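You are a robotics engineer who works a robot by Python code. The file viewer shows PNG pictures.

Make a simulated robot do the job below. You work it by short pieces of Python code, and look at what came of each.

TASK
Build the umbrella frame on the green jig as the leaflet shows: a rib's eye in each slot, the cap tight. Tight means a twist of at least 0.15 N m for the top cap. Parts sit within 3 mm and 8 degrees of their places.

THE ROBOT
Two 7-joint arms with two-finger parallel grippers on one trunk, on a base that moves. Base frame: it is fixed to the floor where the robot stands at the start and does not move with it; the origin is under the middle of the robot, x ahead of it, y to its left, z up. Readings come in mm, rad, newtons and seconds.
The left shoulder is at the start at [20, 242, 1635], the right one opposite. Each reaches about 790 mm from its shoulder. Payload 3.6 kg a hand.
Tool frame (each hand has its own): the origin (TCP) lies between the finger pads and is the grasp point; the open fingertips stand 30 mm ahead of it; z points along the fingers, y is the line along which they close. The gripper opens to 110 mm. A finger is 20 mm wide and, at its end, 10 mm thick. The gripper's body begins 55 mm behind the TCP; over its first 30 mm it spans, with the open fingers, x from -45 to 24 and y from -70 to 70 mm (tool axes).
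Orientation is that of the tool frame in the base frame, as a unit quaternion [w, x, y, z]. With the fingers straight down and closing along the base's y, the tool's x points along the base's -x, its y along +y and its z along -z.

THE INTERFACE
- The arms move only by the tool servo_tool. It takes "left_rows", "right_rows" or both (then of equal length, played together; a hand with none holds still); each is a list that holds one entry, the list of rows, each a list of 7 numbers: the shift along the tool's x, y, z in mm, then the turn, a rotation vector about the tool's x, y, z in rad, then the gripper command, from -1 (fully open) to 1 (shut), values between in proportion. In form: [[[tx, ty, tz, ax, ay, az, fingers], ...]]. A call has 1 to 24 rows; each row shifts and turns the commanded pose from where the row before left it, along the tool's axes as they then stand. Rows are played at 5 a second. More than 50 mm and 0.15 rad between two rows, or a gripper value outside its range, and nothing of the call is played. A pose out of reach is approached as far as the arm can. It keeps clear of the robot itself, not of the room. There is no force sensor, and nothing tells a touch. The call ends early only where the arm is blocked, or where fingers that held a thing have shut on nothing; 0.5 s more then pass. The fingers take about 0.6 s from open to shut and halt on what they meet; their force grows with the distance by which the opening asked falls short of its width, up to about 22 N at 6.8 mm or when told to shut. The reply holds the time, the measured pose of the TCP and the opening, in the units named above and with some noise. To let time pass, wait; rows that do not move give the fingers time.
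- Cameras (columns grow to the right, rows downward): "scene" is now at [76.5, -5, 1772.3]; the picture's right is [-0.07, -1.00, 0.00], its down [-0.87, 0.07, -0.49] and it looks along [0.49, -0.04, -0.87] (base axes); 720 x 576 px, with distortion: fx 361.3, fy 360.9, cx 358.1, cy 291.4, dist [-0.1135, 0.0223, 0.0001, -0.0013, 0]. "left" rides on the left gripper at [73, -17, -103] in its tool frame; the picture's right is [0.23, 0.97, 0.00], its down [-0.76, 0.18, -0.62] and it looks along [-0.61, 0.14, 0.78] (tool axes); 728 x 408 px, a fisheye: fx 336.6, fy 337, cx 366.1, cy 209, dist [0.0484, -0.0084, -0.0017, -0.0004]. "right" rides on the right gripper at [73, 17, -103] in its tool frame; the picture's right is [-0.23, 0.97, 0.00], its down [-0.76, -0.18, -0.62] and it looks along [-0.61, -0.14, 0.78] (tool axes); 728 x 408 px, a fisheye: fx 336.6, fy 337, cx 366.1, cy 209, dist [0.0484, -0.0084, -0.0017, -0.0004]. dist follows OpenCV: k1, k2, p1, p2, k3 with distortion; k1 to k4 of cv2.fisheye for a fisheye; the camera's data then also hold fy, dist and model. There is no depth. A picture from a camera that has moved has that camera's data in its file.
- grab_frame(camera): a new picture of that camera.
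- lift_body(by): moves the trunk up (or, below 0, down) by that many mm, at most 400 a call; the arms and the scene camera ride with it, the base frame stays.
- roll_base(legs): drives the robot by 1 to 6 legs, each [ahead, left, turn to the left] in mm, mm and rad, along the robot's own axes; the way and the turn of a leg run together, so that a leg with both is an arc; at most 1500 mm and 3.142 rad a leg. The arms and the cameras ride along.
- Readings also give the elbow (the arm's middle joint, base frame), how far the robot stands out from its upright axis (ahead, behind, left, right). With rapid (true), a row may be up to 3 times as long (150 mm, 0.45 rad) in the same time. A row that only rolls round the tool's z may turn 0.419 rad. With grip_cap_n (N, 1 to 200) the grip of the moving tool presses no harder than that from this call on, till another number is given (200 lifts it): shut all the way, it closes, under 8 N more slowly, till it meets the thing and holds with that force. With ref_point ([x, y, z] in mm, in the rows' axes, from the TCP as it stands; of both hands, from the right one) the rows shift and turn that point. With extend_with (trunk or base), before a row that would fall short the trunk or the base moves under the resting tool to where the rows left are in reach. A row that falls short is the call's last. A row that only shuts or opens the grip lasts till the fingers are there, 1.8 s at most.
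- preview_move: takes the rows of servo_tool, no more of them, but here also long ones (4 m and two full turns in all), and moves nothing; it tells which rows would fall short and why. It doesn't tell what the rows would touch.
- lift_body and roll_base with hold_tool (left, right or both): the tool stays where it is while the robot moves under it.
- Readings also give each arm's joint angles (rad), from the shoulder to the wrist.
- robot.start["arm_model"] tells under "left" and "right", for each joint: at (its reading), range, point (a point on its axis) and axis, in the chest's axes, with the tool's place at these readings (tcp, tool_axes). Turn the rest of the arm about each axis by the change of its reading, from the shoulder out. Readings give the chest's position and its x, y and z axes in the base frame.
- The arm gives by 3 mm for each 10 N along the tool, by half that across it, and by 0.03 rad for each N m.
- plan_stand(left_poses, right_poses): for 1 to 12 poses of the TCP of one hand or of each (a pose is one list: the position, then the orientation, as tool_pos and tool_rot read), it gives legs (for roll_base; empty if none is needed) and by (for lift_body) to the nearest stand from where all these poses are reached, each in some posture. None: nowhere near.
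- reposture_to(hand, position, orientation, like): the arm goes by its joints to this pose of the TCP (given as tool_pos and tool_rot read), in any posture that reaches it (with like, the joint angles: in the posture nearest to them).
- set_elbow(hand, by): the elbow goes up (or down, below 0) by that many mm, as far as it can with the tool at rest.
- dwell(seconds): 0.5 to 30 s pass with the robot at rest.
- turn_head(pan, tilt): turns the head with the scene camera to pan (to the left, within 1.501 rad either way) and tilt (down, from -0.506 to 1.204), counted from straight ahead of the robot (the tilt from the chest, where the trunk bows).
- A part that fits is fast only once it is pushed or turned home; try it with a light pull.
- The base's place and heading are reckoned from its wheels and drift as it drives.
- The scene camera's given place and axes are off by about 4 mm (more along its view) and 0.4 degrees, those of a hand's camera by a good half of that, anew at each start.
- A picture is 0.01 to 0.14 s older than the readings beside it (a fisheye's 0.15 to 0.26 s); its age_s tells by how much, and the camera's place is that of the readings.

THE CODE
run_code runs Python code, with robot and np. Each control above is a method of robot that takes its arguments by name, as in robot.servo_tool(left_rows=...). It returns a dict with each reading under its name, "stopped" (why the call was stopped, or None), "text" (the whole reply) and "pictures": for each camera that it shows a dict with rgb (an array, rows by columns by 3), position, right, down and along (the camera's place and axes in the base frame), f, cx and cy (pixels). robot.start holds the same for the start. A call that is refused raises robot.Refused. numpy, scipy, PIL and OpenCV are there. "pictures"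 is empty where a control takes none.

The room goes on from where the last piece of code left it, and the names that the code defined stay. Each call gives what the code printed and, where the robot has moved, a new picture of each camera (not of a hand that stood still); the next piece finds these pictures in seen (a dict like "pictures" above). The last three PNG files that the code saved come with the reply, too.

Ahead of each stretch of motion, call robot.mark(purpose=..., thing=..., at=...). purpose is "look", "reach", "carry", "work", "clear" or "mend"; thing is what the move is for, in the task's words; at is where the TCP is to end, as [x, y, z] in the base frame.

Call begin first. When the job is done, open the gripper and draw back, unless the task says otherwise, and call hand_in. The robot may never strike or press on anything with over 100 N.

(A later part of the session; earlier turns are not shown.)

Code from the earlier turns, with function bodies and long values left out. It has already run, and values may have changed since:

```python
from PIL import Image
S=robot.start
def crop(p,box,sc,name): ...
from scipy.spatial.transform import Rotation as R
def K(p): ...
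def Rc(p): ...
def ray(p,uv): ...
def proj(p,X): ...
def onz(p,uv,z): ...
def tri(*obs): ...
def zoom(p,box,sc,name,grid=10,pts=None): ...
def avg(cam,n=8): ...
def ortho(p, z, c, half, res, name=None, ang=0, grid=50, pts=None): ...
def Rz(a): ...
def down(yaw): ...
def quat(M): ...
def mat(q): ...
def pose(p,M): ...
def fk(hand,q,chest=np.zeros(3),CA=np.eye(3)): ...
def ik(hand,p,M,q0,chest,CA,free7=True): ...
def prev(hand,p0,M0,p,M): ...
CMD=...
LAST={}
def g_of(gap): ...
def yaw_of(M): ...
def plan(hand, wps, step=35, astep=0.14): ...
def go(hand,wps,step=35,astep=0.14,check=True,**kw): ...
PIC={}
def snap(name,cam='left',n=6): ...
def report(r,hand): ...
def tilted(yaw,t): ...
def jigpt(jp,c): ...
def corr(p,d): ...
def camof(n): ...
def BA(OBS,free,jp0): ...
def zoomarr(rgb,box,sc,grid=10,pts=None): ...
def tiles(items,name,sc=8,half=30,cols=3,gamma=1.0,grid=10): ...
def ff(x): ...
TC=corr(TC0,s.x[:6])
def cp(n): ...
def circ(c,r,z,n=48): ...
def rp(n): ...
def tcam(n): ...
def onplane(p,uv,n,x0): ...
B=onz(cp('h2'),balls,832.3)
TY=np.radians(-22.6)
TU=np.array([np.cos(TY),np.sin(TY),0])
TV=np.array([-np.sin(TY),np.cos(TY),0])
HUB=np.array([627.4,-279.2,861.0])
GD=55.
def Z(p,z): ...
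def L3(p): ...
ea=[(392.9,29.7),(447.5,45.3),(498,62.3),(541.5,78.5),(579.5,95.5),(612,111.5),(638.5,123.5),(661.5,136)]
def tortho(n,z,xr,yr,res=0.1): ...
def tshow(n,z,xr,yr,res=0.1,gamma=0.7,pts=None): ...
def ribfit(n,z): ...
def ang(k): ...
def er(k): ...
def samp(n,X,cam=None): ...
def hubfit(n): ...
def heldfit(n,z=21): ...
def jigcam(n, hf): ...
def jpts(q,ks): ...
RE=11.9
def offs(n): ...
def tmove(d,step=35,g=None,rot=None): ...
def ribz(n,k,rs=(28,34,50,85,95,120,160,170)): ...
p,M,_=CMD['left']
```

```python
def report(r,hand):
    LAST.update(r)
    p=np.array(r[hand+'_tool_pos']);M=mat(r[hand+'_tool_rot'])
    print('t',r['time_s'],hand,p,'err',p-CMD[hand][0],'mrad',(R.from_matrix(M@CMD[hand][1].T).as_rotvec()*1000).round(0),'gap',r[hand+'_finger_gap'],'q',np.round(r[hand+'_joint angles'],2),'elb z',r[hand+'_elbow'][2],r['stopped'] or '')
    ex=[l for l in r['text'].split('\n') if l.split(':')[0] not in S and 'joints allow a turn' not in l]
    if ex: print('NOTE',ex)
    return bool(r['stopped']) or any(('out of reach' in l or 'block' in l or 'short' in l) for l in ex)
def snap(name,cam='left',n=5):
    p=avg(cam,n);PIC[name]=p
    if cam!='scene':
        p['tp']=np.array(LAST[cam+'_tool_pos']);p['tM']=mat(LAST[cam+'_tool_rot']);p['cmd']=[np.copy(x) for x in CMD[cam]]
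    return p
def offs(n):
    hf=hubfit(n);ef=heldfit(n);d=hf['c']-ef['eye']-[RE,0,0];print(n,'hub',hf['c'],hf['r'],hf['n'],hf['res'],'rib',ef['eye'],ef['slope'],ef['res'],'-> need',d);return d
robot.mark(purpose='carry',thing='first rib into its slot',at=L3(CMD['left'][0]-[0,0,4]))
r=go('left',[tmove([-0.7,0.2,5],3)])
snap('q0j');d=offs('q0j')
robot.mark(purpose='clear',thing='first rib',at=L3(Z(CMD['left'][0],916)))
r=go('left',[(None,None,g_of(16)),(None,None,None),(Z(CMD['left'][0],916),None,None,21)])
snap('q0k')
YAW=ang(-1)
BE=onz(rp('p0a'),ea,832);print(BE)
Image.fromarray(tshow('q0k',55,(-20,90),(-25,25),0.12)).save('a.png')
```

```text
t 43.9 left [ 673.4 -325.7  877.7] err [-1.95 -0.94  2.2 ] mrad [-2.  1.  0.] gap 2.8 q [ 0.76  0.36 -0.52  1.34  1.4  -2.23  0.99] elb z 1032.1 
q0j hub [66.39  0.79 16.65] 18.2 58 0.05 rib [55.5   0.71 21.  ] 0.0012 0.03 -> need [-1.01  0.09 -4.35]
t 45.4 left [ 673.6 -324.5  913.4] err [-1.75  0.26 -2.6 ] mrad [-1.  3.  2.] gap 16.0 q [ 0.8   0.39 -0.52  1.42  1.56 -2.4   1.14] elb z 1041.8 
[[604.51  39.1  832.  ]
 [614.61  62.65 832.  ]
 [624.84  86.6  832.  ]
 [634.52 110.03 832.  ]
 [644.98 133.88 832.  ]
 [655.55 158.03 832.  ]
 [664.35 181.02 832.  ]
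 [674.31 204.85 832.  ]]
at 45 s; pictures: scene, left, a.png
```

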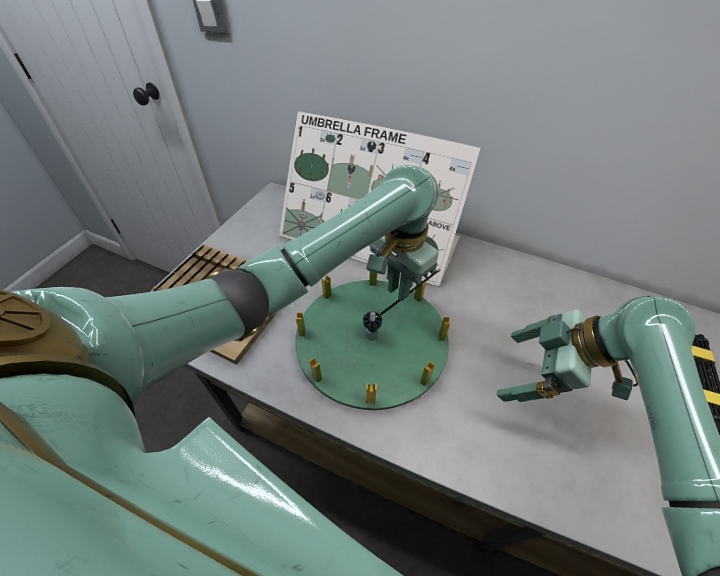

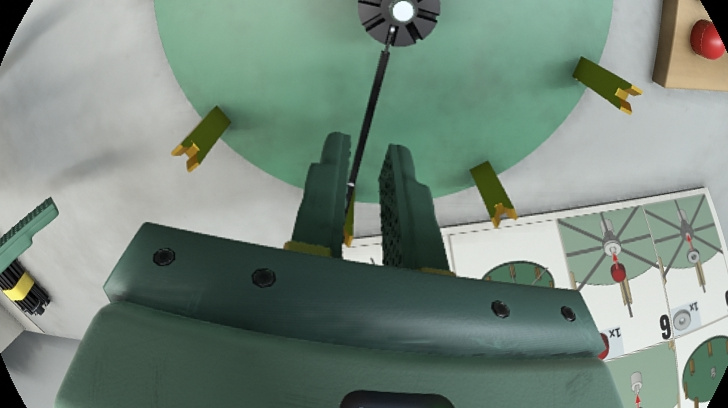

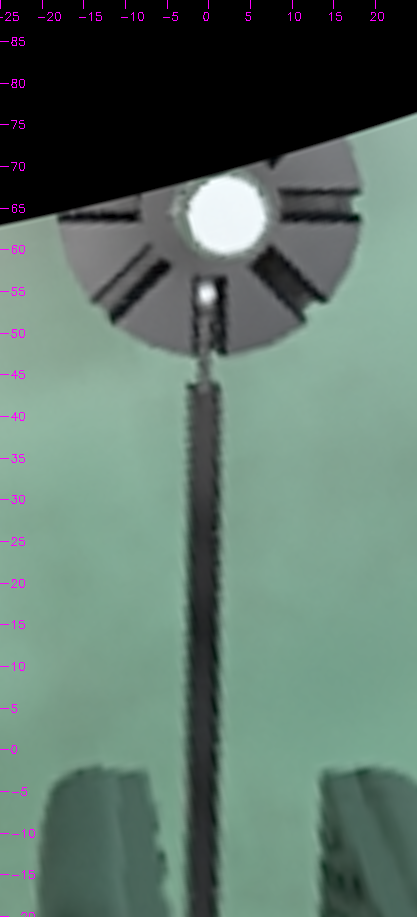

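```python
ORD=['first','second','third','fourth','fifth','sixth','seventh','eighth']
def gpos(i):
    e=(B[i]+BE[i])/2;u=(e-B[0])@TU
    return B[0]+(GD+u*0.7)*TU+25.4*i*TV
def fetch(i):
    global YAW
    gp=gpos(i);cur=CMD['left'][0]
    robot.mark(purpose='reach',thing=ORD[i]+' rib',at=L3(Z(gp,852)))
    dv=cur-gp;dv[2]=0;dv/=np.linalg.norm(dv)
    r=go('left',[(Z(gp+25*dv,908),('dyaw',TY-YAW),None,42),(Z(gp,882),None,None,42),(Z(gp,852),None,None,15)]);YAW=TY
    n='p%db'%i;snap(n);f=ribfit(n,r['left_tool_pos'][2]-832);print(f)
    return f
def grip(i,f):
    dy=f['y0']-0.65
    assert abs(dy)<4 and abs(f['slope'])<0.02 and f['res']<0.3 and abs(f['xend']-44)<3.5
    if abs(dy)>1.0: go('left',[tmove([0,dy,0])])
    r=go('left',[(None,None,1.0)])
    assert 1.5<r['left_finger_gap']<4.5
def carry(i,k):
    global YAW
    gp=CMD['left'][0].copy();pl=HUB+[-0.3,1.0,0]+(RE+55.5)*er(k)
    robot.mark(purpose='carry',thing=ORD[i]+' rib into its slot',at=L3(Z(pl,876)))
    dv=pl-gp;dv[2]=0;dv/=np.linalg.norm(dv)
    r=go('left',[(Z(gp,872),None,None,20),(Z(gp+18*dv,912),None,None,46),(Z(pl-4*dv,914),('dyaw',ang(k)-YAW),None,40),(Z(pl,900),None,None),(Z(pl,887),None,None,7)]);YAW=ang(k)
    n='q%da'%i;snap(n);return offs(n)
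def view(ns,name='a.png'):
    Image.fromarray(np.hstack([tshow(n,PIC[n]['tp'][2]-861.8,(30,80),(-20,20),0.09) for n in ns])).save(name)
f=fetch(1);grip(1,f);d=carry(1,-2);view(['q1a'])
q=jigcam('q1a',hubfit('q1a'));tiles([(q,jpts(q,[kk]).mean(0),jpts(q,[kk])) for kk in (-3,-1,0)],'b.png',5,42)
```

```text
t 48.3 left [666.1  43.  851.7] err [ 0.6   0.69 -0.3 ] mrad [0. 0. 2.] gap 16.0 q [-0.09  0.82  0.32  1.62  1.51 -2.03  0.67] elb z 1039.4 
{'y0': np.float64(-1.1606953244863085), 'slope': np.float64(0.002936122366950142), 'xend': np.float64(44.49999999999979), 'n': 245, 'xr': (np.float64(-15.0), np.float64(40.0)), 'res': np.float64(0.04062626719871285)}
t 48.9 left [665.4  40.1 852.8] err [ 0.6  -0.53  0.8 ] mrad [ 2. -2.  2.] gap 16.0 q [-0.09  0.81  0.32  1.63  1.51 -2.03  0.68] elb z 1036.3 
t 49.5 left [665.8  40.  852.4] err [ 1.   -0.63  0.4 ] mrad [ 2. -2.  2.] gap 3.0 q [-0.09  0.81  0.31  1.62  1.5  -2.02  0.68] elb z 1040.2 
t 52.9 left [ 623.9 -346.5  885.6] err [-3.87 -0.9  -1.4 ] mrad [-1.  4. -1.] gap 3.0 q [ 0.72  0.36 -0.61  1.51  1.5  -2.34  0.43] elb z 1018.7 
q1a hub [68.32  1.9  24.49] 18.05 55 0.06 rib [54.6   0.79 21.  ] 0.0006 0.04 -> need [1.82 1.11 3.49]
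at 53 s; pictures: scene, left, a.png, b.png
```

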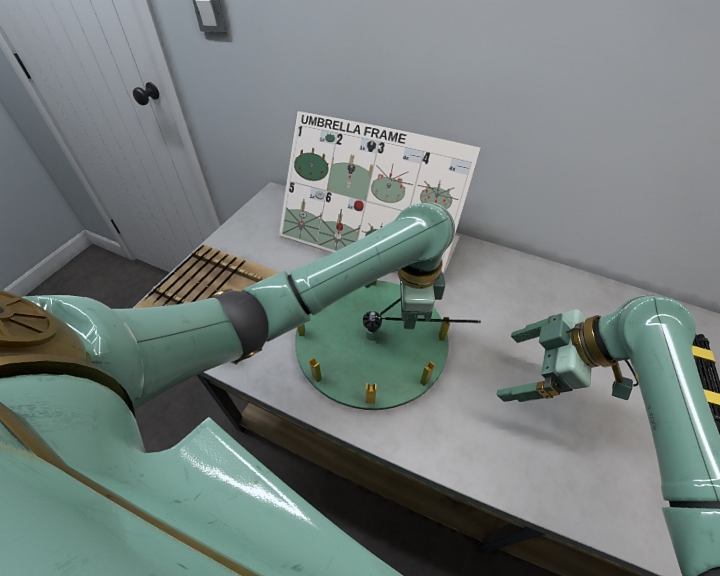

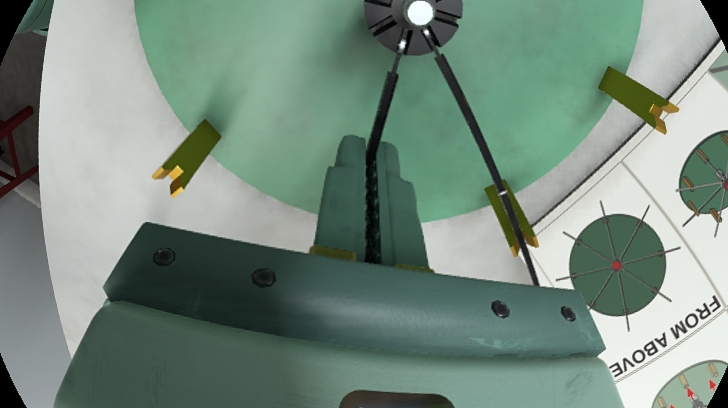

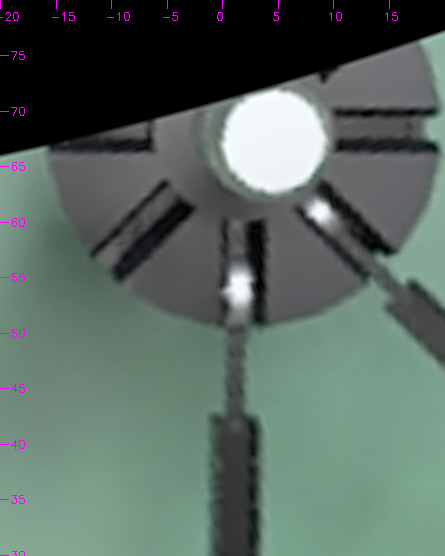

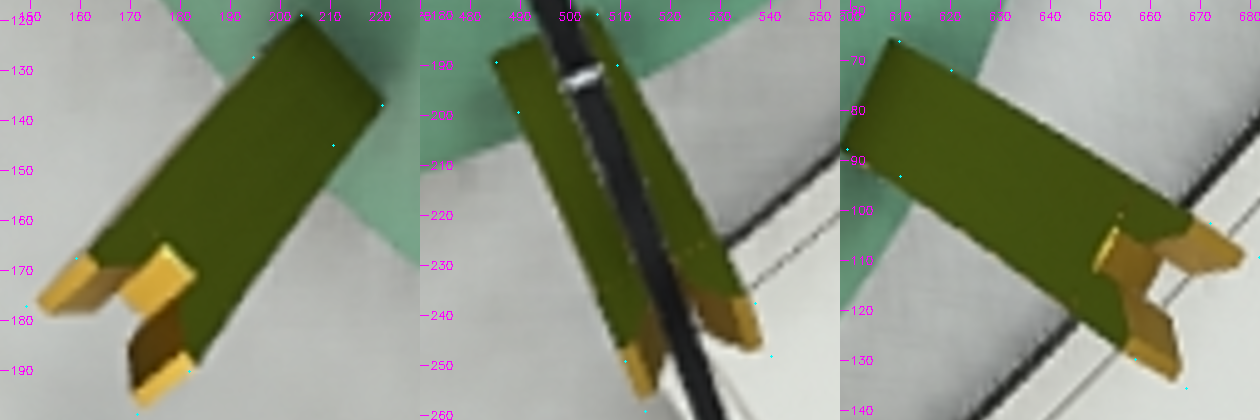

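```python
def seat(i,d):
    # close the loop: correct while sinking; enter only when centred
    ns=[]
    for it in range(5):
        if abs(d[0])<1.0 and abs(d[1])<0.8 and d[2]<6.5: break
        assert np.abs(d[:2]).max()<6
        go('left',[tmove([0.75*d[0],0.75*d[1],max(0,d[2]-4.8)])]);n='q%db%d'%(i,it);snap(n);d=offs(n);ns.append(n)
    else: raise RuntimeError('not centred')
    p,M,_=CMD['left']
    go('left',[(p+M@[0.6*d[0],0.6*d[1],max(1,d[2]-2.5)],None,None),(p+M@[0.6*d[0],0.6*d[1],d[2]+5.5],None,None,3)])
    n='q%dc'%i;snap(n);d=offs(n);ns.append(n);view(ns[-3:]);return d
d=seat(1,d)
```

```text
t 53.5 left [ 625.5 -343.8  883.6] err [-3.09  0.43 -3.4 ] mrad [-1.  4.  1.] gap 3.0 q [ 0.72  0.36 -0.6   1.51  1.5  -2.34  0.43] elb z 1022.3 
q1b0 hub [65.68  1.33 22.5 ] 18.06 59 0.05 rib [54.5  0.8 21. ] 0.0003 0.04 -> need [-0.72  0.53  1.5 ]
t 54.3 left [ 627.  -345.3  878.7] err [-1.92 -0.65 -1.3 ] mrad [-1.  4.  1.] gap 3.0 q [ 0.72  0.35 -0.6   1.49  1.47 -2.31  0.4 ] elb z 1018.5 
q1c hub [66.75 -0.15 17.6 ] 18.12 57 0.06 rib [54.5   0.82 21.  ] 0.0008 0.04 -> need [ 0.35 -0.97 -3.4 ]
at 54 s; pictures: scene, left, a.png
```

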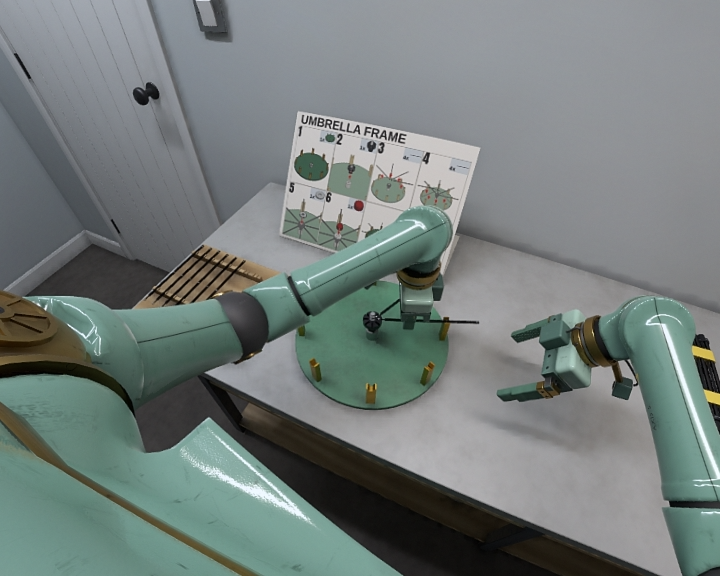

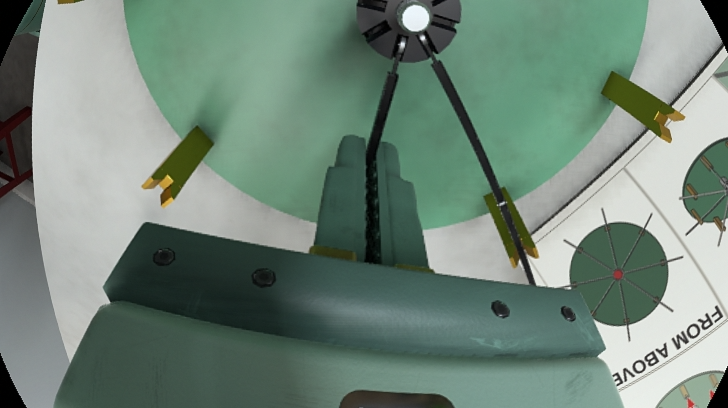

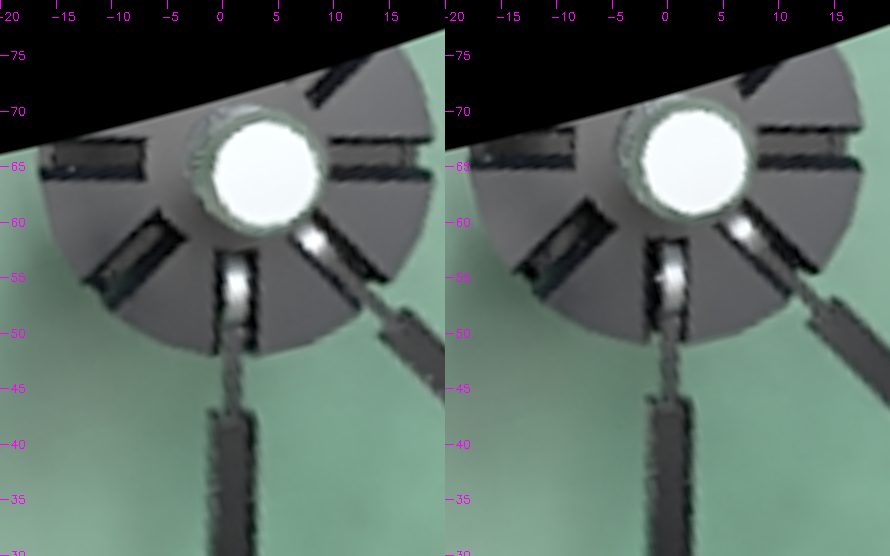

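```python
def release(i):
    robot.mark(purpose='clear',thing=ORD[i]+' rib',at=L3(Z(CMD['left'][0],918)))
    r=go('left',[(None,None,g_of(16)),(None,None,None),(Z(CMD['left'][0],918),None,None,22)])
    snap('q%dk'%i)
go('left',[tmove([0.1,-0.6,2.5])]);snap('q1d');d=offs('q1d')
release(1);view(['q1d','q1k'])
```

```text
t 54.9 left [ 628.4 -345.3  876.7] err [ 0.09 -0.74 -0.8 ] mrad [-1.  4.  1.] gap 3.0 q [ 0.72  0.35 -0.6   1.48  1.46 -2.3   0.39] elb z 1016.1 
q1d hub [66.24 -0.04 15.61] 18.21 58 0.07 rib [54.5   0.83 21.  ] 0.001 0.05 -> need [-0.16 -0.87 -5.39]
t 56.4 left [ 628.6 -344.3  918.4] err [0.29 0.26 0.4 ] mrad [-1.  4. -1.] gap 15.8 q [ 0.78  0.39 -0.62  1.55  1.66 -2.45  0.56] elb z 1036.9
at 56 s; pictures: scene, left, a.png
```

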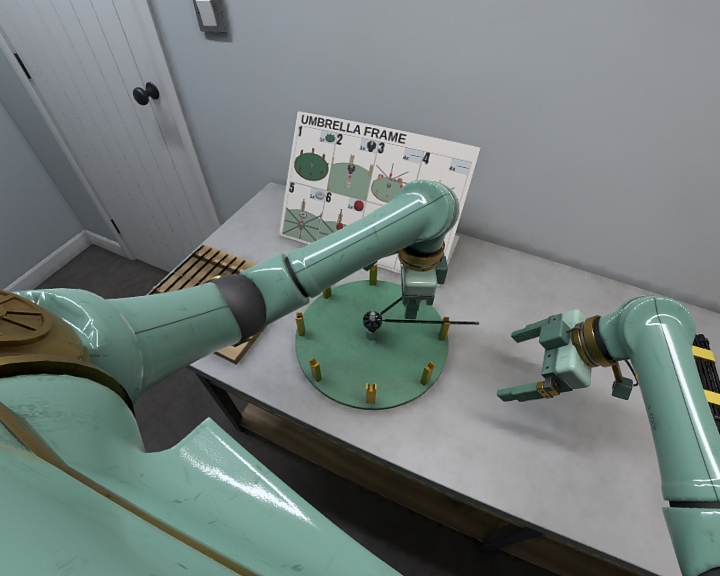

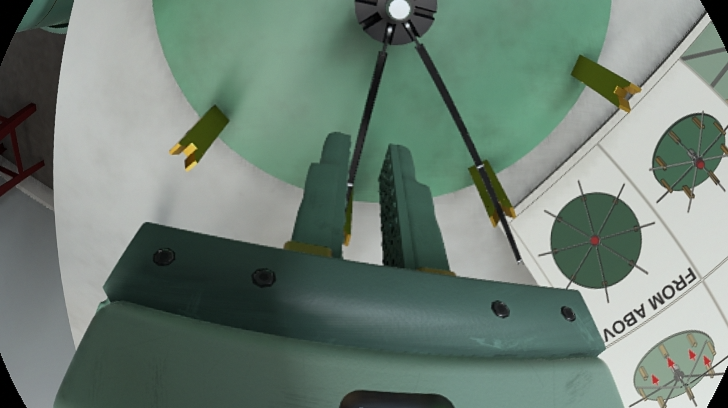

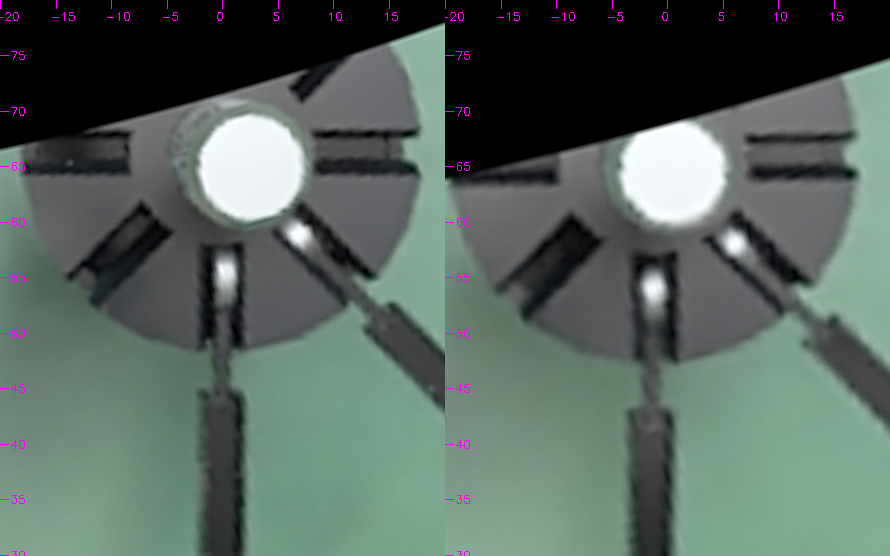

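```python
def carry(i,k):
    global YAW
    gp=CMD['left'][0].copy();pl=HUB+[0.5,1.0,0]+(RE+55.3)*er(k)
    robot.mark(purpose='carry',thing=ORD[i]+' rib into its slot',at=L3(Z(pl,876)))
    dv=pl-gp;dv[2]=0;dv/=np.linalg.norm(dv)
    r=go('left',[(Z(gp,872),None,None,20),(Z(gp+18*dv,912),None,None,46),(Z(pl-4*dv,914),('dyaw',ang(k)-YAW),None,40),(Z(pl,901),None,None),(Z(pl,889),None,None,7)]);YAW=ang(k)
    n='q%da'%i;snap(n);return offs(n)
def seat(i,d):
    ns=['q%da'%i]
    for it in range(5):
        if abs(d[0])<1.0 and abs(d[1])<0.9 and d[2]<8: break
        assert np.abs(d[:2]).max()<6
        go('left',[tmove([0.7*d[0],0.7*d[1],max(0,d[2]-5.3)])]);n='q%db%d'%(i,it);snap(n);d=offs(n);ns.append(n)
    else: raise RuntimeError('not centred')
    p,M,_=CMD['left'];dz=0.5*(d[2]+5.5)+0.5*(p[2]-876.3)
    go('left',[(p+M@[0.5*d[0],0.5*d[1],max(1,d[2]-2.5)],None,None),(p+M@[0.5*d[0],0.5*d[1],dz],None,None,3)])
    n='q%dc'%i;snap(n);d=offs(n);ns.append(n);view(ns[-3:]);return d
f=fetch(2);grip(2,f);d=carry(2,0);d=seat(2,d)
```

```text
t 59.5 left [673.9  68.5 851.5] err [-1.52  2.81 -0.5 ] mrad [0. 0. 0.] gap 15.8 q [-0.13  0.9   0.31  1.55  1.53 -1.92  0.58] elb z 1056.9 
{'y0': np.float64(-3.4295639291683915), 'slope': np.float64(0.007636352436732589), 'xend': np.float64(40.9999999999998), 'n': 116, 'xr': (np.float64(-3.5), np.float64(40.0)), 'res': np.float64(0.06135038602684897)}
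Traceback (most recent call last):
  File "code41", line 19, in <module>
    f=fetch(2);grip(2,f);d=carry(2,0);d=seat(2,d)
               ~~~~^^^^^
  File "code38", line 16, in grip
    assert abs(dy)<4 and abs(f['slope'])<0.02 and f['res']<0.3 and abs(f['xend']-44)<3.5
           ^^^^^^^^^^^^^^^^^^^^^^^^^^^^^^^^^^^^^^^^^^^^^^^^^^^^^^^^^^^^^^^^^^^^^^^^^^^^^
AssertionError
at 60 s; pictures: scene, left
```

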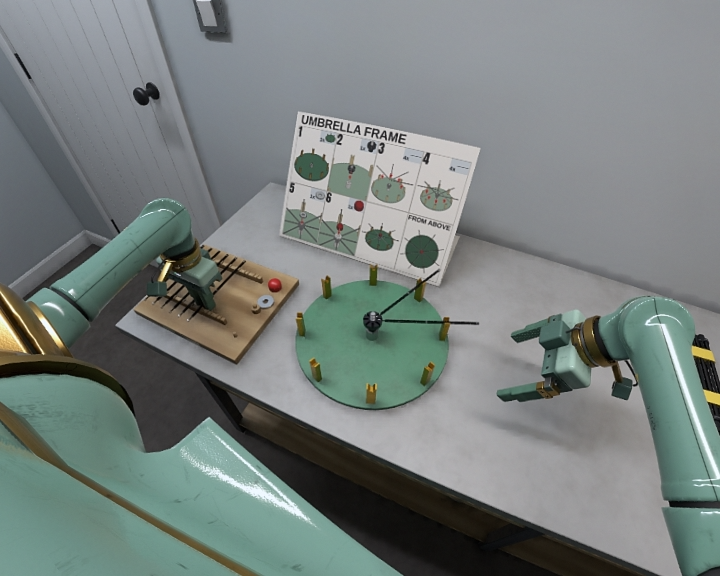

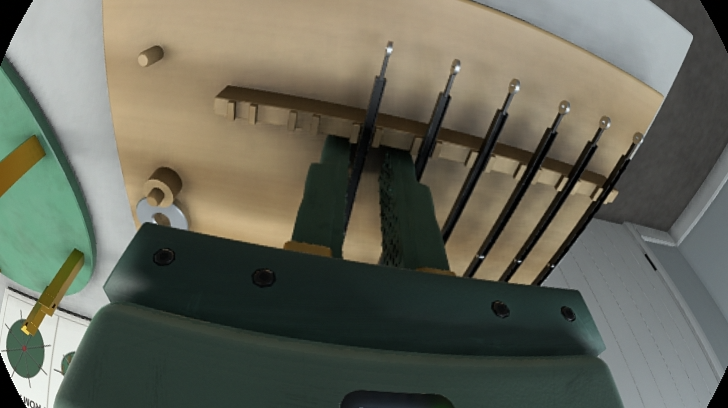

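```python
r=go('left',[tmove([-2.5,-3.4,0])]);snap('p2b');f=ribfit('p2b',r['left_tool_pos'][2]-832);print(f)
grip(2,f);d=carry(2,0);d=seat(2,d)
```

```text
t 60.2 left [675.1  62.  850.3] err [-1.32  0.41 -1.7 ] mrad [0. 0. 0.] gap 15.8 q [-0.11  0.89  0.29  1.55  1.53 -1.92  0.6 ] elb z 1056.1 
{'y0': np.float64(1.7980901234810287), 'slope': np.float64(0.0012033152044862072), 'xend': np.float64(44.29999999999979), 'n': 241, 'xr': (np.float64(-15.0), np.float64(40.0)), 'res': np.float64(0.06845988115364925)}
t 60.9 left [674.7  64.1 850.7] err [-2.16  1.45 -1.3 ] mrad [0. 0. 0.] gap 15.8 q [-0.11  0.89  0.29  1.54  1.52 -1.92  0.59] elb z 1056.1 
t 61.5 left [675.1  64.  851.1] err [-1.76  1.35 -0.9 ] mrad [0. 0. 0.] gap 3.1 q [-0.11  0.9   0.29  1.54  1.53 -1.92  0.59] elb z 1057.7 
t 64.4 left [ 692.6 -277.8  888.4] err [-2.5  -0.27 -0.6 ] mrad [ 2.  2. -4.] gap 3.1 q [ 0.76  0.51 -0.55  1.4   1.52 -2.22  1.75] elb z 1040.9 
q2a hub [65.16 -0.19 27.53] 17.85 58 0.02 rib [55.7   0.95 21.  ] -0.0014 0.04 -> need [-2.44 -1.14  6.53]
t 65.1 left [ 695.  -278.8  885.6] err [-1.81 -0.49 -2.17] mrad [ 2.  2. -4.] gap 3.1 q [ 0.76  0.51 -0.55  1.38  1.5  -2.21  1.73] elb z 1043.8 
q2b0 hub [66.99  0.93 24.73] 18.14 55 0.02 rib [55.7   0.97 21.  ] -0.0001 0.03 -> need [-0.61 -0.04  3.73]
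t 66.5 left [ 695.9 -278.7  876.9] err [-1.22 -0.37 -0.52] mrad [ 4.  2. -2.] gap 3.1 q [ 0.76  0.5  -0.55  1.35  1.46 -2.17  1.69] elb z 1040.5 
q2c hub [69.3   0.12 16.04] 18.36 53 0.08 rib [55.7   0.73 21.  ] -0.0042 0.04 -> need [ 1.7  -0.61 -4.96]
at 66 s; pictures: scene, left, a.png
```

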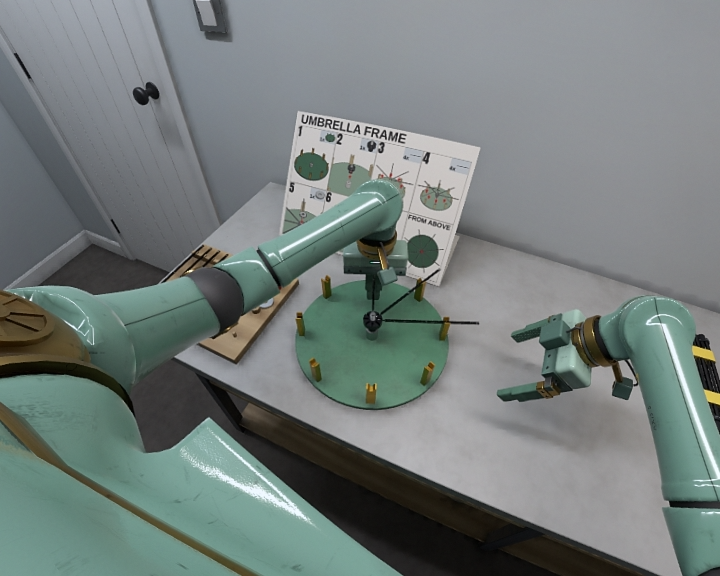

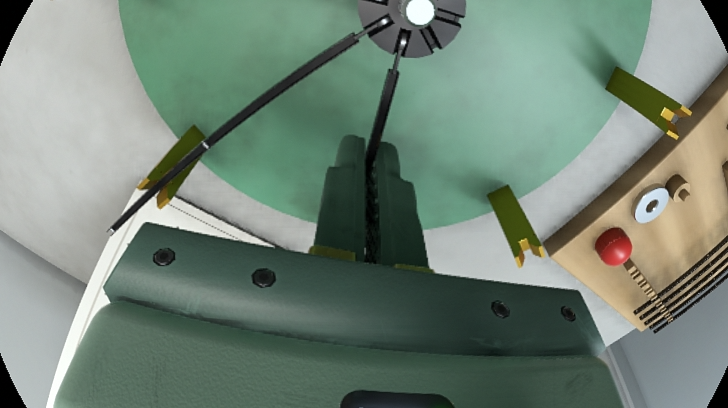

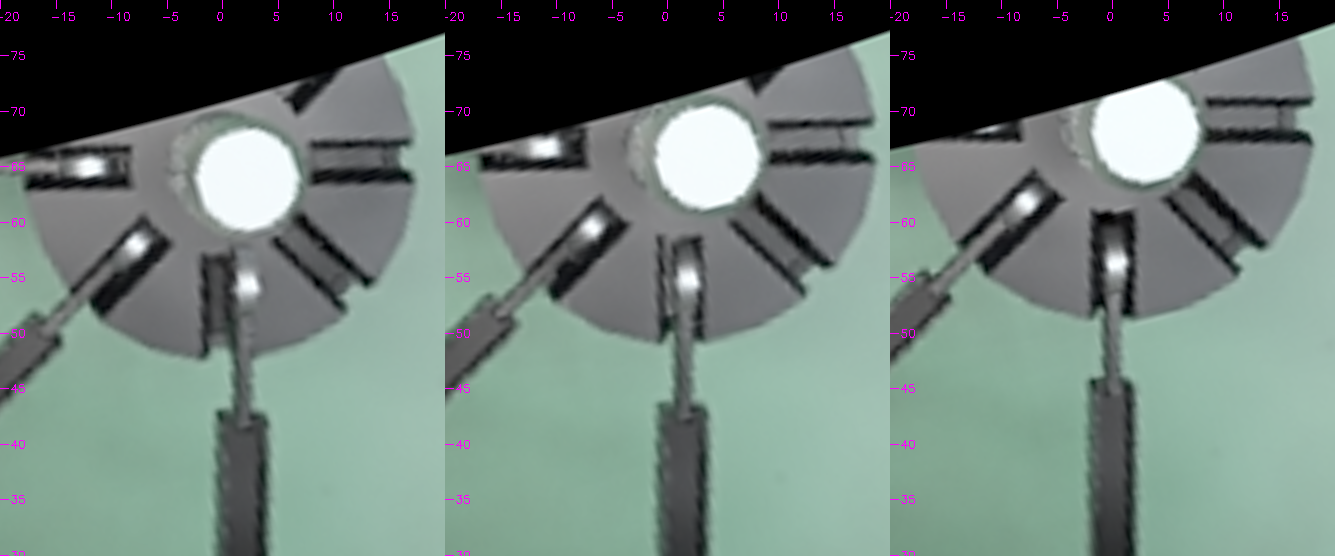

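```python
def finish(i,d):
    for it in range(3):
        if d[0]<1.0 and d[2]<-3.9 and abs(d[1])<1.3: return
        assert abs(d[1])<1.6 and abs(d[0])<3.5
        go('left',[tmove([0.9*d[0],0.5*d[1],max(0.5,d[2]+5.5)])]);n='q%dd%d'%(i,it);snap(n);d=offs(n)
    raise RuntimeError('not seated')
def fetch(i):
    global YAW
    gp=gpos(i)-1.2*TV;cur=CMD['left'][0]
    robot.mark(purpose='reach',thing=ORD[i]+' rib',at=L3(Z(gp,852)))
    dv=cur-gp;dv[2]=0;dv/=np.linalg.norm(dv)
    r=go('left',[(Z(gp+25*dv,908),('dyaw',TY-YAW),None,42),(Z(gp,884),None,None,42),(Z(gp,870),None,None,15)]);YAW=TY
    n='p%da'%i;snap(n);f=ribfit(n,r['left_tool_pos'][2]-832);print({k:np.round(v,3) for k,v in f.items()})
    assert abs(f['y0'])<6 and f['res']<0.3
    r=go('left',[tmove([0.7*(f['xend']-44),0.75*(f['y0']-0.65),18+0.5*(r['left_tool_pos'][2]-870)],10)])
    n='p%db'%i;snap(n);f=ribfit(n,r['left_tool_pos'][2]-832);print({k:np.round(v,3) for k,v in f.items()})
    return f
def grip(i,f):
    global ZG
    dy=f['y0']-0.65
    assert abs(dy)<4.5 and abs(f['slope'])<0.02 and f['res']<0.3 and abs(f['xend']-44)<3.5
    if abs(dy)>1.4: go('left',[tmove([0,0.7*dy,0])])
    r=go('left',[(None,None,1.0)]);ZG=r['left_tool_pos'][2]
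    assert 1.5<r['left_finger_gap']<4.5
finish(2,d);release(2);view(['q2k'],'b.png')
f=fetch(3);grip(3,f);d=carry(3,1);d=seat(3,d)
```

```text
t 67.0 left [ 694.  -278.4  876. ] err [-1.59  0.25 -0.88] mrad [ 2.  2. -2.] gap 3.1 q [ 0.75  0.5  -0.55  1.36  1.46 -2.17  1.7 ] elb z 1039.0 
q2d0 hub [69.47  0.58 15.13] 18.34 53 0.07 rib [55.8   0.58 21.  ] -0.0079 0.04 -> need [ 1.77 -0.   -5.87]
t 67.5 left [ 694.4 -279.1  874.7] err [ 0.4  -0.43 -1.68] mrad [6. 2. 2.] gap 3.1 q [ 0.75  0.5  -0.55  1.36  1.46 -2.17  1.7 ] elb z 1039.0 
q2d1 hub [67.65  0.52 13.84] 18.17 57 0.06 rib [55.8   0.56 21.  ] -0.0083 0.04 -> need [-0.05 -0.04 -7.16]
t 68.9 left [ 694.5 -281.   916.8] err [ 0.5  -2.33 -1.2 ] mrad [-4. -0.  0.] gap 15.9 q [ 0.8   0.54 -0.56  1.45  1.62 -2.31  1.84] elb z 1052.0 
t 71.6 left [684.9  86.7 867.3] err [ 0.22 -1.35 -2.7 ] mrad [0. 0. 0.] gap 15.9 q [-0.12  0.94  0.35  1.5   1.58 -1.94  0.55] elb z 1067.0 
{'y0': np.float64(-0.373), 'slope': np.float64(0.002), 'xend': np.float64(43.5), 'n': np.int64(351), 'xr': array([-15.,  40.]), 'res': np.float64(0.085)}
t 72.5 left [682.8  86.2 850.4] err [-1.9  -1.01 -2.95] mrad [0. 0. 0.] gap 15.9 q [-0.11  0.91  0.32  1.47  1.53 -1.9   0.51] elb z 1061.0 
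{'y0': np.float64(1.835), 'slope': np.float64(0.0), 'xend': np.float64(43.1), 'n': np.int64(235), 'xr': array([-15.,  40.]), 'res': np.float64(0.096)}
t 73.1 left [682.6  86.1 850.5] err [-2.1  -1.11 -2.85] mrad [0. 0. 2.] gap 3.0 q [-0.11  0.91  0.32  1.47  1.53 -1.9   0.51] elb z 1061.0 
t 76.2 left [ 674.7 -230.2  885.7] err [-0.24  0.01 -3.3 ] mrad [ 4. -0. -1.] gap 3.0 q [ 0.65  0.67 -0.55  1.57  1.59 -2.18  2.56] elb z 1045.3 
q3a hub [68.43  1.18 24.47] 17.96 42 0.06 rib [53.3   0.92 21.  ] -0.0018 0.05 -> need [3.23 0.26 3.47]
t 76.6 left [ 673.2 -231.2  886.1] err [-0.03  0.5  -2.9 ] mrad [ 7. -1. -1.] gap 3.0 q [ 0.65  0.67 -0.55  1.59  1.59 -2.19  2.57] elb z 1042.7 
q3b0 hub [67.22  1.03 24.7 ] 18.31 44 0.05 rib [53.3   0.87 21.  ] -0.003 0.04 -> need [2.02 0.17 3.7 ]
t 77.1 left [ 671.5 -232.9  885.9] err [-0.66 -0.27 -3.1 ] mrad [ 7. -1. -1.] gap 3.0 q [ 0.65  0.67 -0.55  1.59  1.6  -2.19  2.58] elb z 1044.6 
q3b1 hub [64.94  0.56 24.51] 18.11 47 0.04 rib [53.3   0.87 21.  ] -0.0023 0.04 -> need [-0.26 -0.31  3.51]
t 78.5 left [ 671.2 -232.8  877.2] err [-1.16 -0.16 -0.94] mrad [-4.  5.  1.] gap 3.0 q [ 0.64  0.66 -0.55  1.57  1.57 -2.15  2.54] elb z 1038.2 
q3c hub [64.4   0.46 16.6 ] 18.03 48 0.06 rib [53.2  0.9 21. ] -0.0003 0.04 -> need [-0.7  -0.44 -4.4 ]
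at 79 s; pictures: scene, left, b.png, a.png
```

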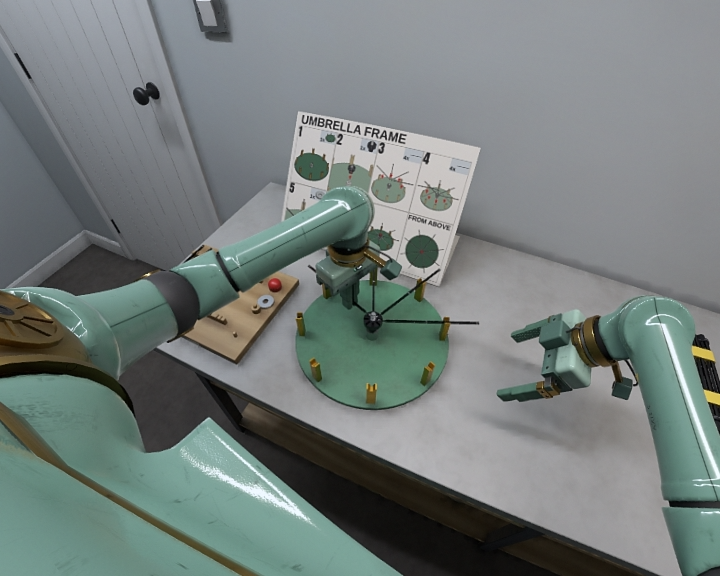

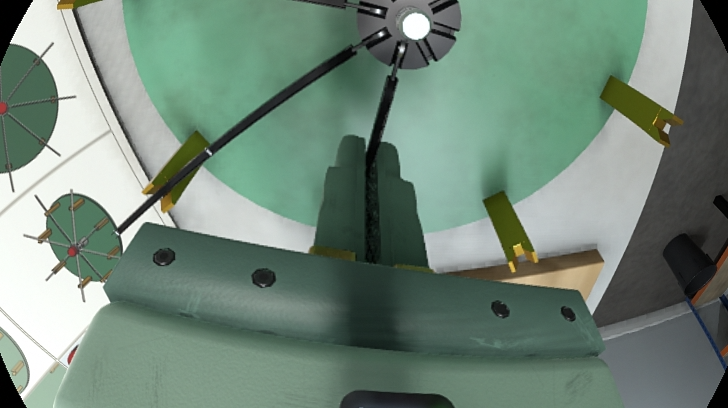

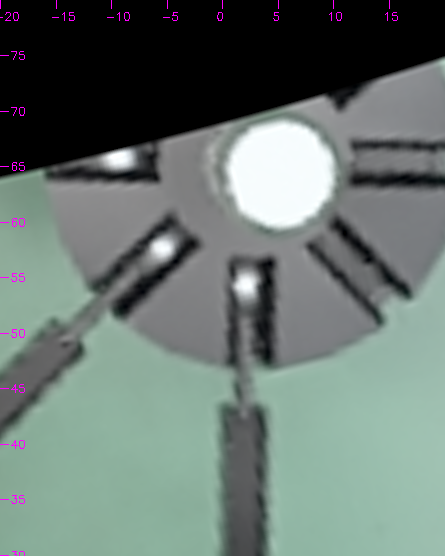

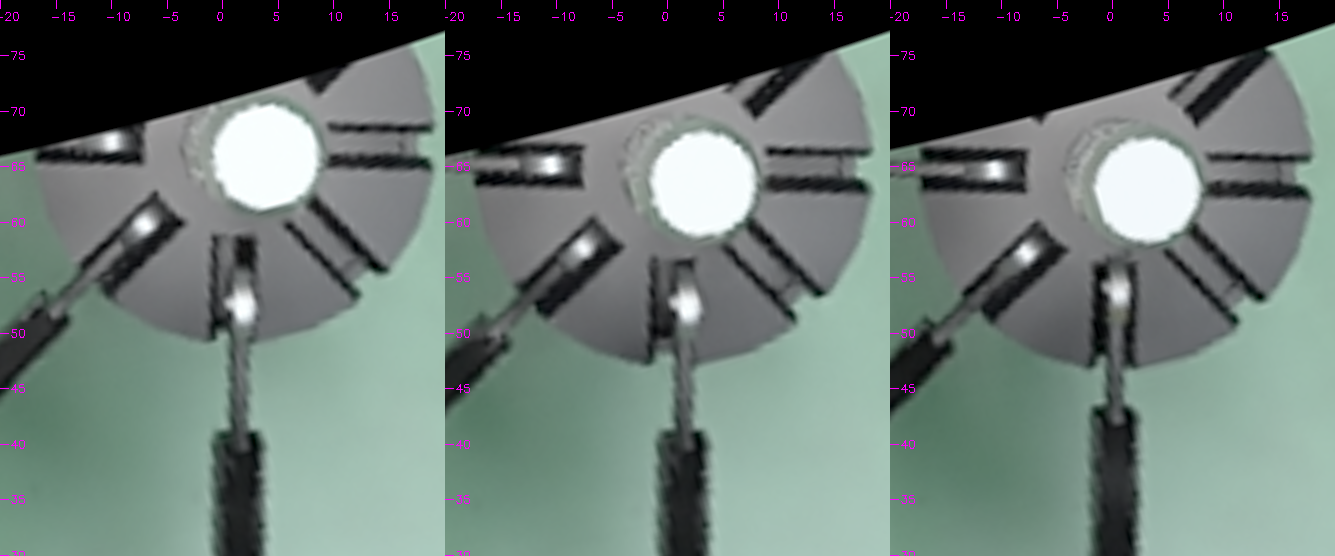

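```python
def offs(n):
    hf=hubfit(n);ef=heldfit(n,21+ZG-852.5);d=hf['c']-ef['eye']-[RE,0,0];print(n,'hub',hf['c'],hf['r'],hf['n'],hf['res'],'rib',ef['eye'],ef['slope'],ef['res'],'-> need',d);return d
d=offs('q3c');finish(3,d);release(3);view(['q3k'],'b.png')
def prevseq(wps):
    p,M,g=CMD['left'];y=YAW;rows=[]
    for p1,y1 in wps:
        n=int(max(1,np.ceil(abs(y1-y)/1.5)));pa=p
        for j in range(1,n+1):
            pb=p+(p1-p)*j/n;rows.append([*map(float,M.T@(pb-pa)),0,0,float(-(y1-y)/n),g]);M=Rz((y1-y)/n)@M;pa=pb
        p,y=p1,y1
    return robot.preview_move(left_rows=[rows])['text']
for i,k in [(4,2),(4,-6),(5,-3),(6,-4),(7,-5)]:
    gp=gpos(i);pl=HUB+67*er(k)
    print(i,k,prevseq([(Z(gp,910),TY),(Z(gp,852),TY),(Z(gp,912),TY),(Z(pl,914),ang(k)),(Z(pl,875),ang(k))]))
```

```text
q3c hub [64.4   0.46 16.6 ] 18.03 48 0.06 rib [53.7   0.62 19.  ] -0.0002 0.04 -> need [-1.2  -0.16 -2.4 ]
t 79.0 left [ 672.2 -232.7  878.1] err [-0.97 -0.77  3.06] mrad [-2.  4.  1.] gap 3.0 q [ 0.64  0.66 -0.55  1.56  1.56 -2.15  2.54] elb z 1040.2 
q3d0 hub [64.34  0.83 17.34] 18.37 48 0.03 rib [53.4  0.9 19. ] 0.0053 0.04 -> need [-0.96 -0.07 -1.66]
t 79.4 left [ 672.6 -233.1  874.1] err [-1.2  -1.77  2.89] mrad [ 3. -3.  1.] gap 3.1 q [ 0.63  0.65 -0.55  1.56  1.54 -2.14  2.53] elb z 1036.3 
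q3d1 hub [65.09  0.44 12.81] 17.79 48 0.05 rib [53.3   0.96 19.  ] 0.0074 0.05 -> need [-0.11 -0.52 -6.19]
t 81.1 left [ 672.6 -232.1  917.9] err [-1.2  -0.77 -0.1 ] mrad [ 3. -3.  1.] gap 15.9 q [ 0.7   0.7  -0.56  1.64  1.71 -2.28  2.68] elb z 1057.8 
4 2 left hand would fall short: row 5, 6 (row 5: joint 3, 7 at its end (1 is at the shoulder); short by 36.0 mm and 0.227 rad; another posture of the arm reaches the last pose; with extend_with the robot looks for a place from which the rows are in reach)
4 -6 every row is in reach
5 -3 every row is in reach
6 -4 every row is in reach
7 -5 every row is in reach
at 81 s; pictures: scene, left, b.png
```

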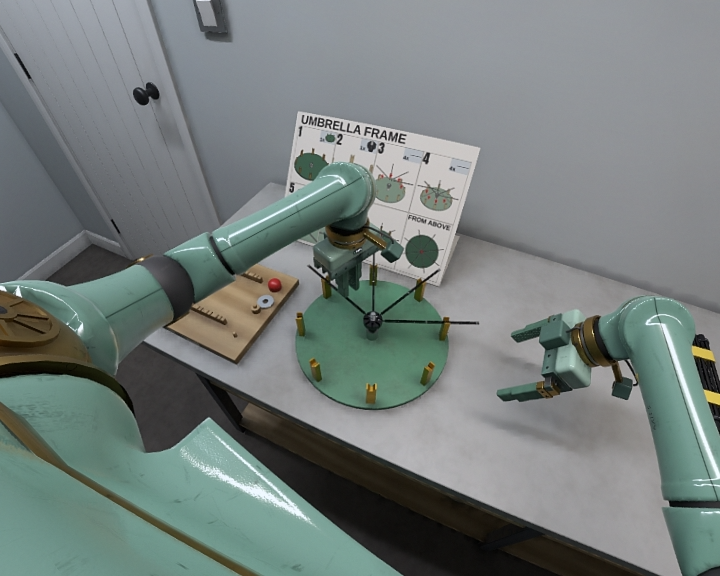

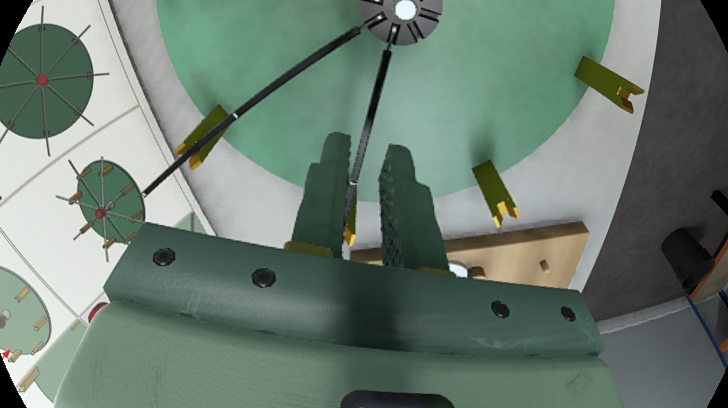

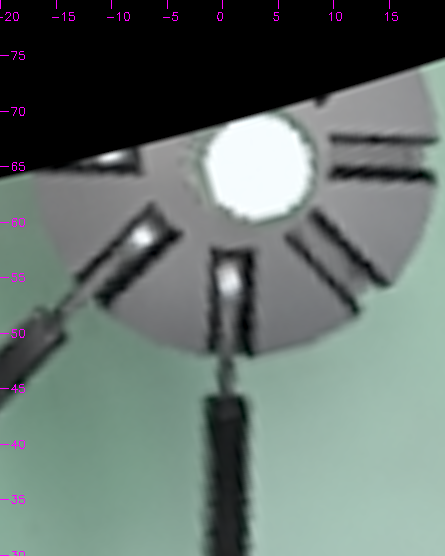

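```python
snap('r20','right');print(ribz('r20',-1),ribz('r20',0))
Image.fromarray(zoomarr(PIC['r20']['rgb'],(230,180,450,275),5.5,0)[::-1,::-1]).save('b.png')
def offs(n):
    hf=hubfit(n);ef=heldfit(n,21+0.7*(ZG-852.5));c=hf['c'];o=TC['position'];c=o+(c-o)*(1+0.65*(18.16/hf['r']-1))
    d=c-ef['eye']-[RE,0,0];print(n,'hub',c,hf['r'],hf['n'],hf['res'],'rib',ef['eye'],ef['slope'],ef['res'],'-> need',d);return d
def carry(i,k):
    global YAW
    gp=CMD['left'][0].copy();pl=HUB+[0.5,1.0,0]+(RE+55)*er(k)
    robot.mark(purpose='carry',thing=ORD[i]+' rib into its slot',at=L3(Z(pl,876)))
    dv=pl-gp;dv[2]=0;dv/=np.linalg.norm(dv);dy=ang(k)-YAW
    r=go('left',[(Z(gp,872),None,None,22),(Z(gp+18*dv,914),('dyaw',-0.14),None,48),(Z(pl-4*dv,916),('dyaw',dy+0.14),None,40),(Z(pl,902),None,None),(Z(pl,890),None,None,7)],astep=0.148);YAW=ang(k)
    n='q%da'%i;snap(n);return offs(n)
def seat(i,d):
    ns=['q%da'%i]
    for it in range(5):
        if -0.6<d[0]<1.1 and abs(d[1])<0.9 and d[2]<8: break
        assert np.abs(d[:2]).max()<7
        go('left',[tmove([0.8*d[0],0.75*d[1],max(0,d[2]-5.3)])]);n='q%db%d'%(i,it);snap(n);d=offs(n);ns.append(n)
    else: raise RuntimeError('not centred')
    p,M,_=CMD['left'];dz=d[2]+5.3
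    go('left',[(p+M@[0.5*d[0],0.5*d[1],max(1,d[2]-2.5)],None,None),(p+M@[0.5*d[0],0.5*d[1],dz],None,None,3)])
    n='q%dc'%i;snap(n);d=offs(n);ns.append(n);view(ns[-3:]);return d
RE=12.1
f=fetch(4);grip(4,f);d=carry(4,-3);d=seat(4,d)
```

```text
[856.53 863.51 857.35 857.51 875.18 857.54 857.68 857.77] [851.69 857.39 857.52 857.65 857.83 858.05 857.98 857.45]
t 84.2 left [693.4 108.3 871. ] err [-1.26 -3.11  1.  ] mrad [-2.  2.  4.] gap 15.9 q [-0.12  0.97  0.35  1.42  1.6  -1.91  0.47] elb z 1082.2 
{'y0': np.float64(1.661), 'slope': np.float64(0.003), 'xend': np.float64(42.8), 'n': np.int64(351), 'xr': array([-15.,  40.]), 'res': np.float64(0.049)}
t 85.0 left [694.  110.5 849.3] err [-1.73 -1.28 -2.2 ] mrad [-4.  3.  4.] gap 15.9 q [-0.08  0.93  0.34  1.36  1.53 -1.88  0.41] elb z 1065.2 
{'y0': np.float64(-0.482), 'slope': np.float64(0.004), 'xend': np.float64(44.7), 'n': np.int64(237), 'xr': array([-15.,  40.]), 'res': np.float64(0.05)}
t 85.7 left [693.7 110.2 849.3] err [-2.03 -1.58 -2.2 ] mrad [-2.  2.  4.] gap 3.1 q [-0.08  0.93  0.33  1.36  1.53 -1.88  0.41] elb z 1065.2 
t 90.0 left [ 580.1 -324.6  889.9] err [-0.83  1.52 -0.1 ] mrad [0. 0. 1.] gap 3.1 q [ 0.65  0.45 -0.67  1.73  1.61 -2.4  -0.16] elb z 1013.5 
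q4a hub [65.6  -0.25 29.09] 18.12 57 0.04 rib [55.8   0.92 18.76] 0.0025 0.04 -> need [-2.3  -1.17 10.33]
t 90.5 left [ 579.2 -326.8  884.1] err [ 0.19  0.02 -0.87] mrad [0. 0. 1.] gap 3.1 q [ 0.64  0.45 -0.67  1.73  1.59 -2.38 -0.17] elb z 1012.0 
q4b0 hub [67.26  0.94 24.25] 17.91 56 0.06 rib [55.7   0.92 18.76] 0.0025 0.03 -> need [-0.54  0.02  5.49]
t 91.6 left [ 578.  -328.1  873.6] err [-0.83 -1.08 -0.58] mrad [1. 3. 4.] gap 3.1 q [ 0.62  0.44 -0.67  1.71  1.54 -2.34 -0.22] elb z 1007.4 
q4c hub [67.93  0.78 12.82] 18.09 56 0.07 rib [55.7   0.96 18.76] 0.003 0.04 -> need [ 0.13 -0.18 -5.94]
at 92 s; pictures: scene, left, b.png, a.png
```

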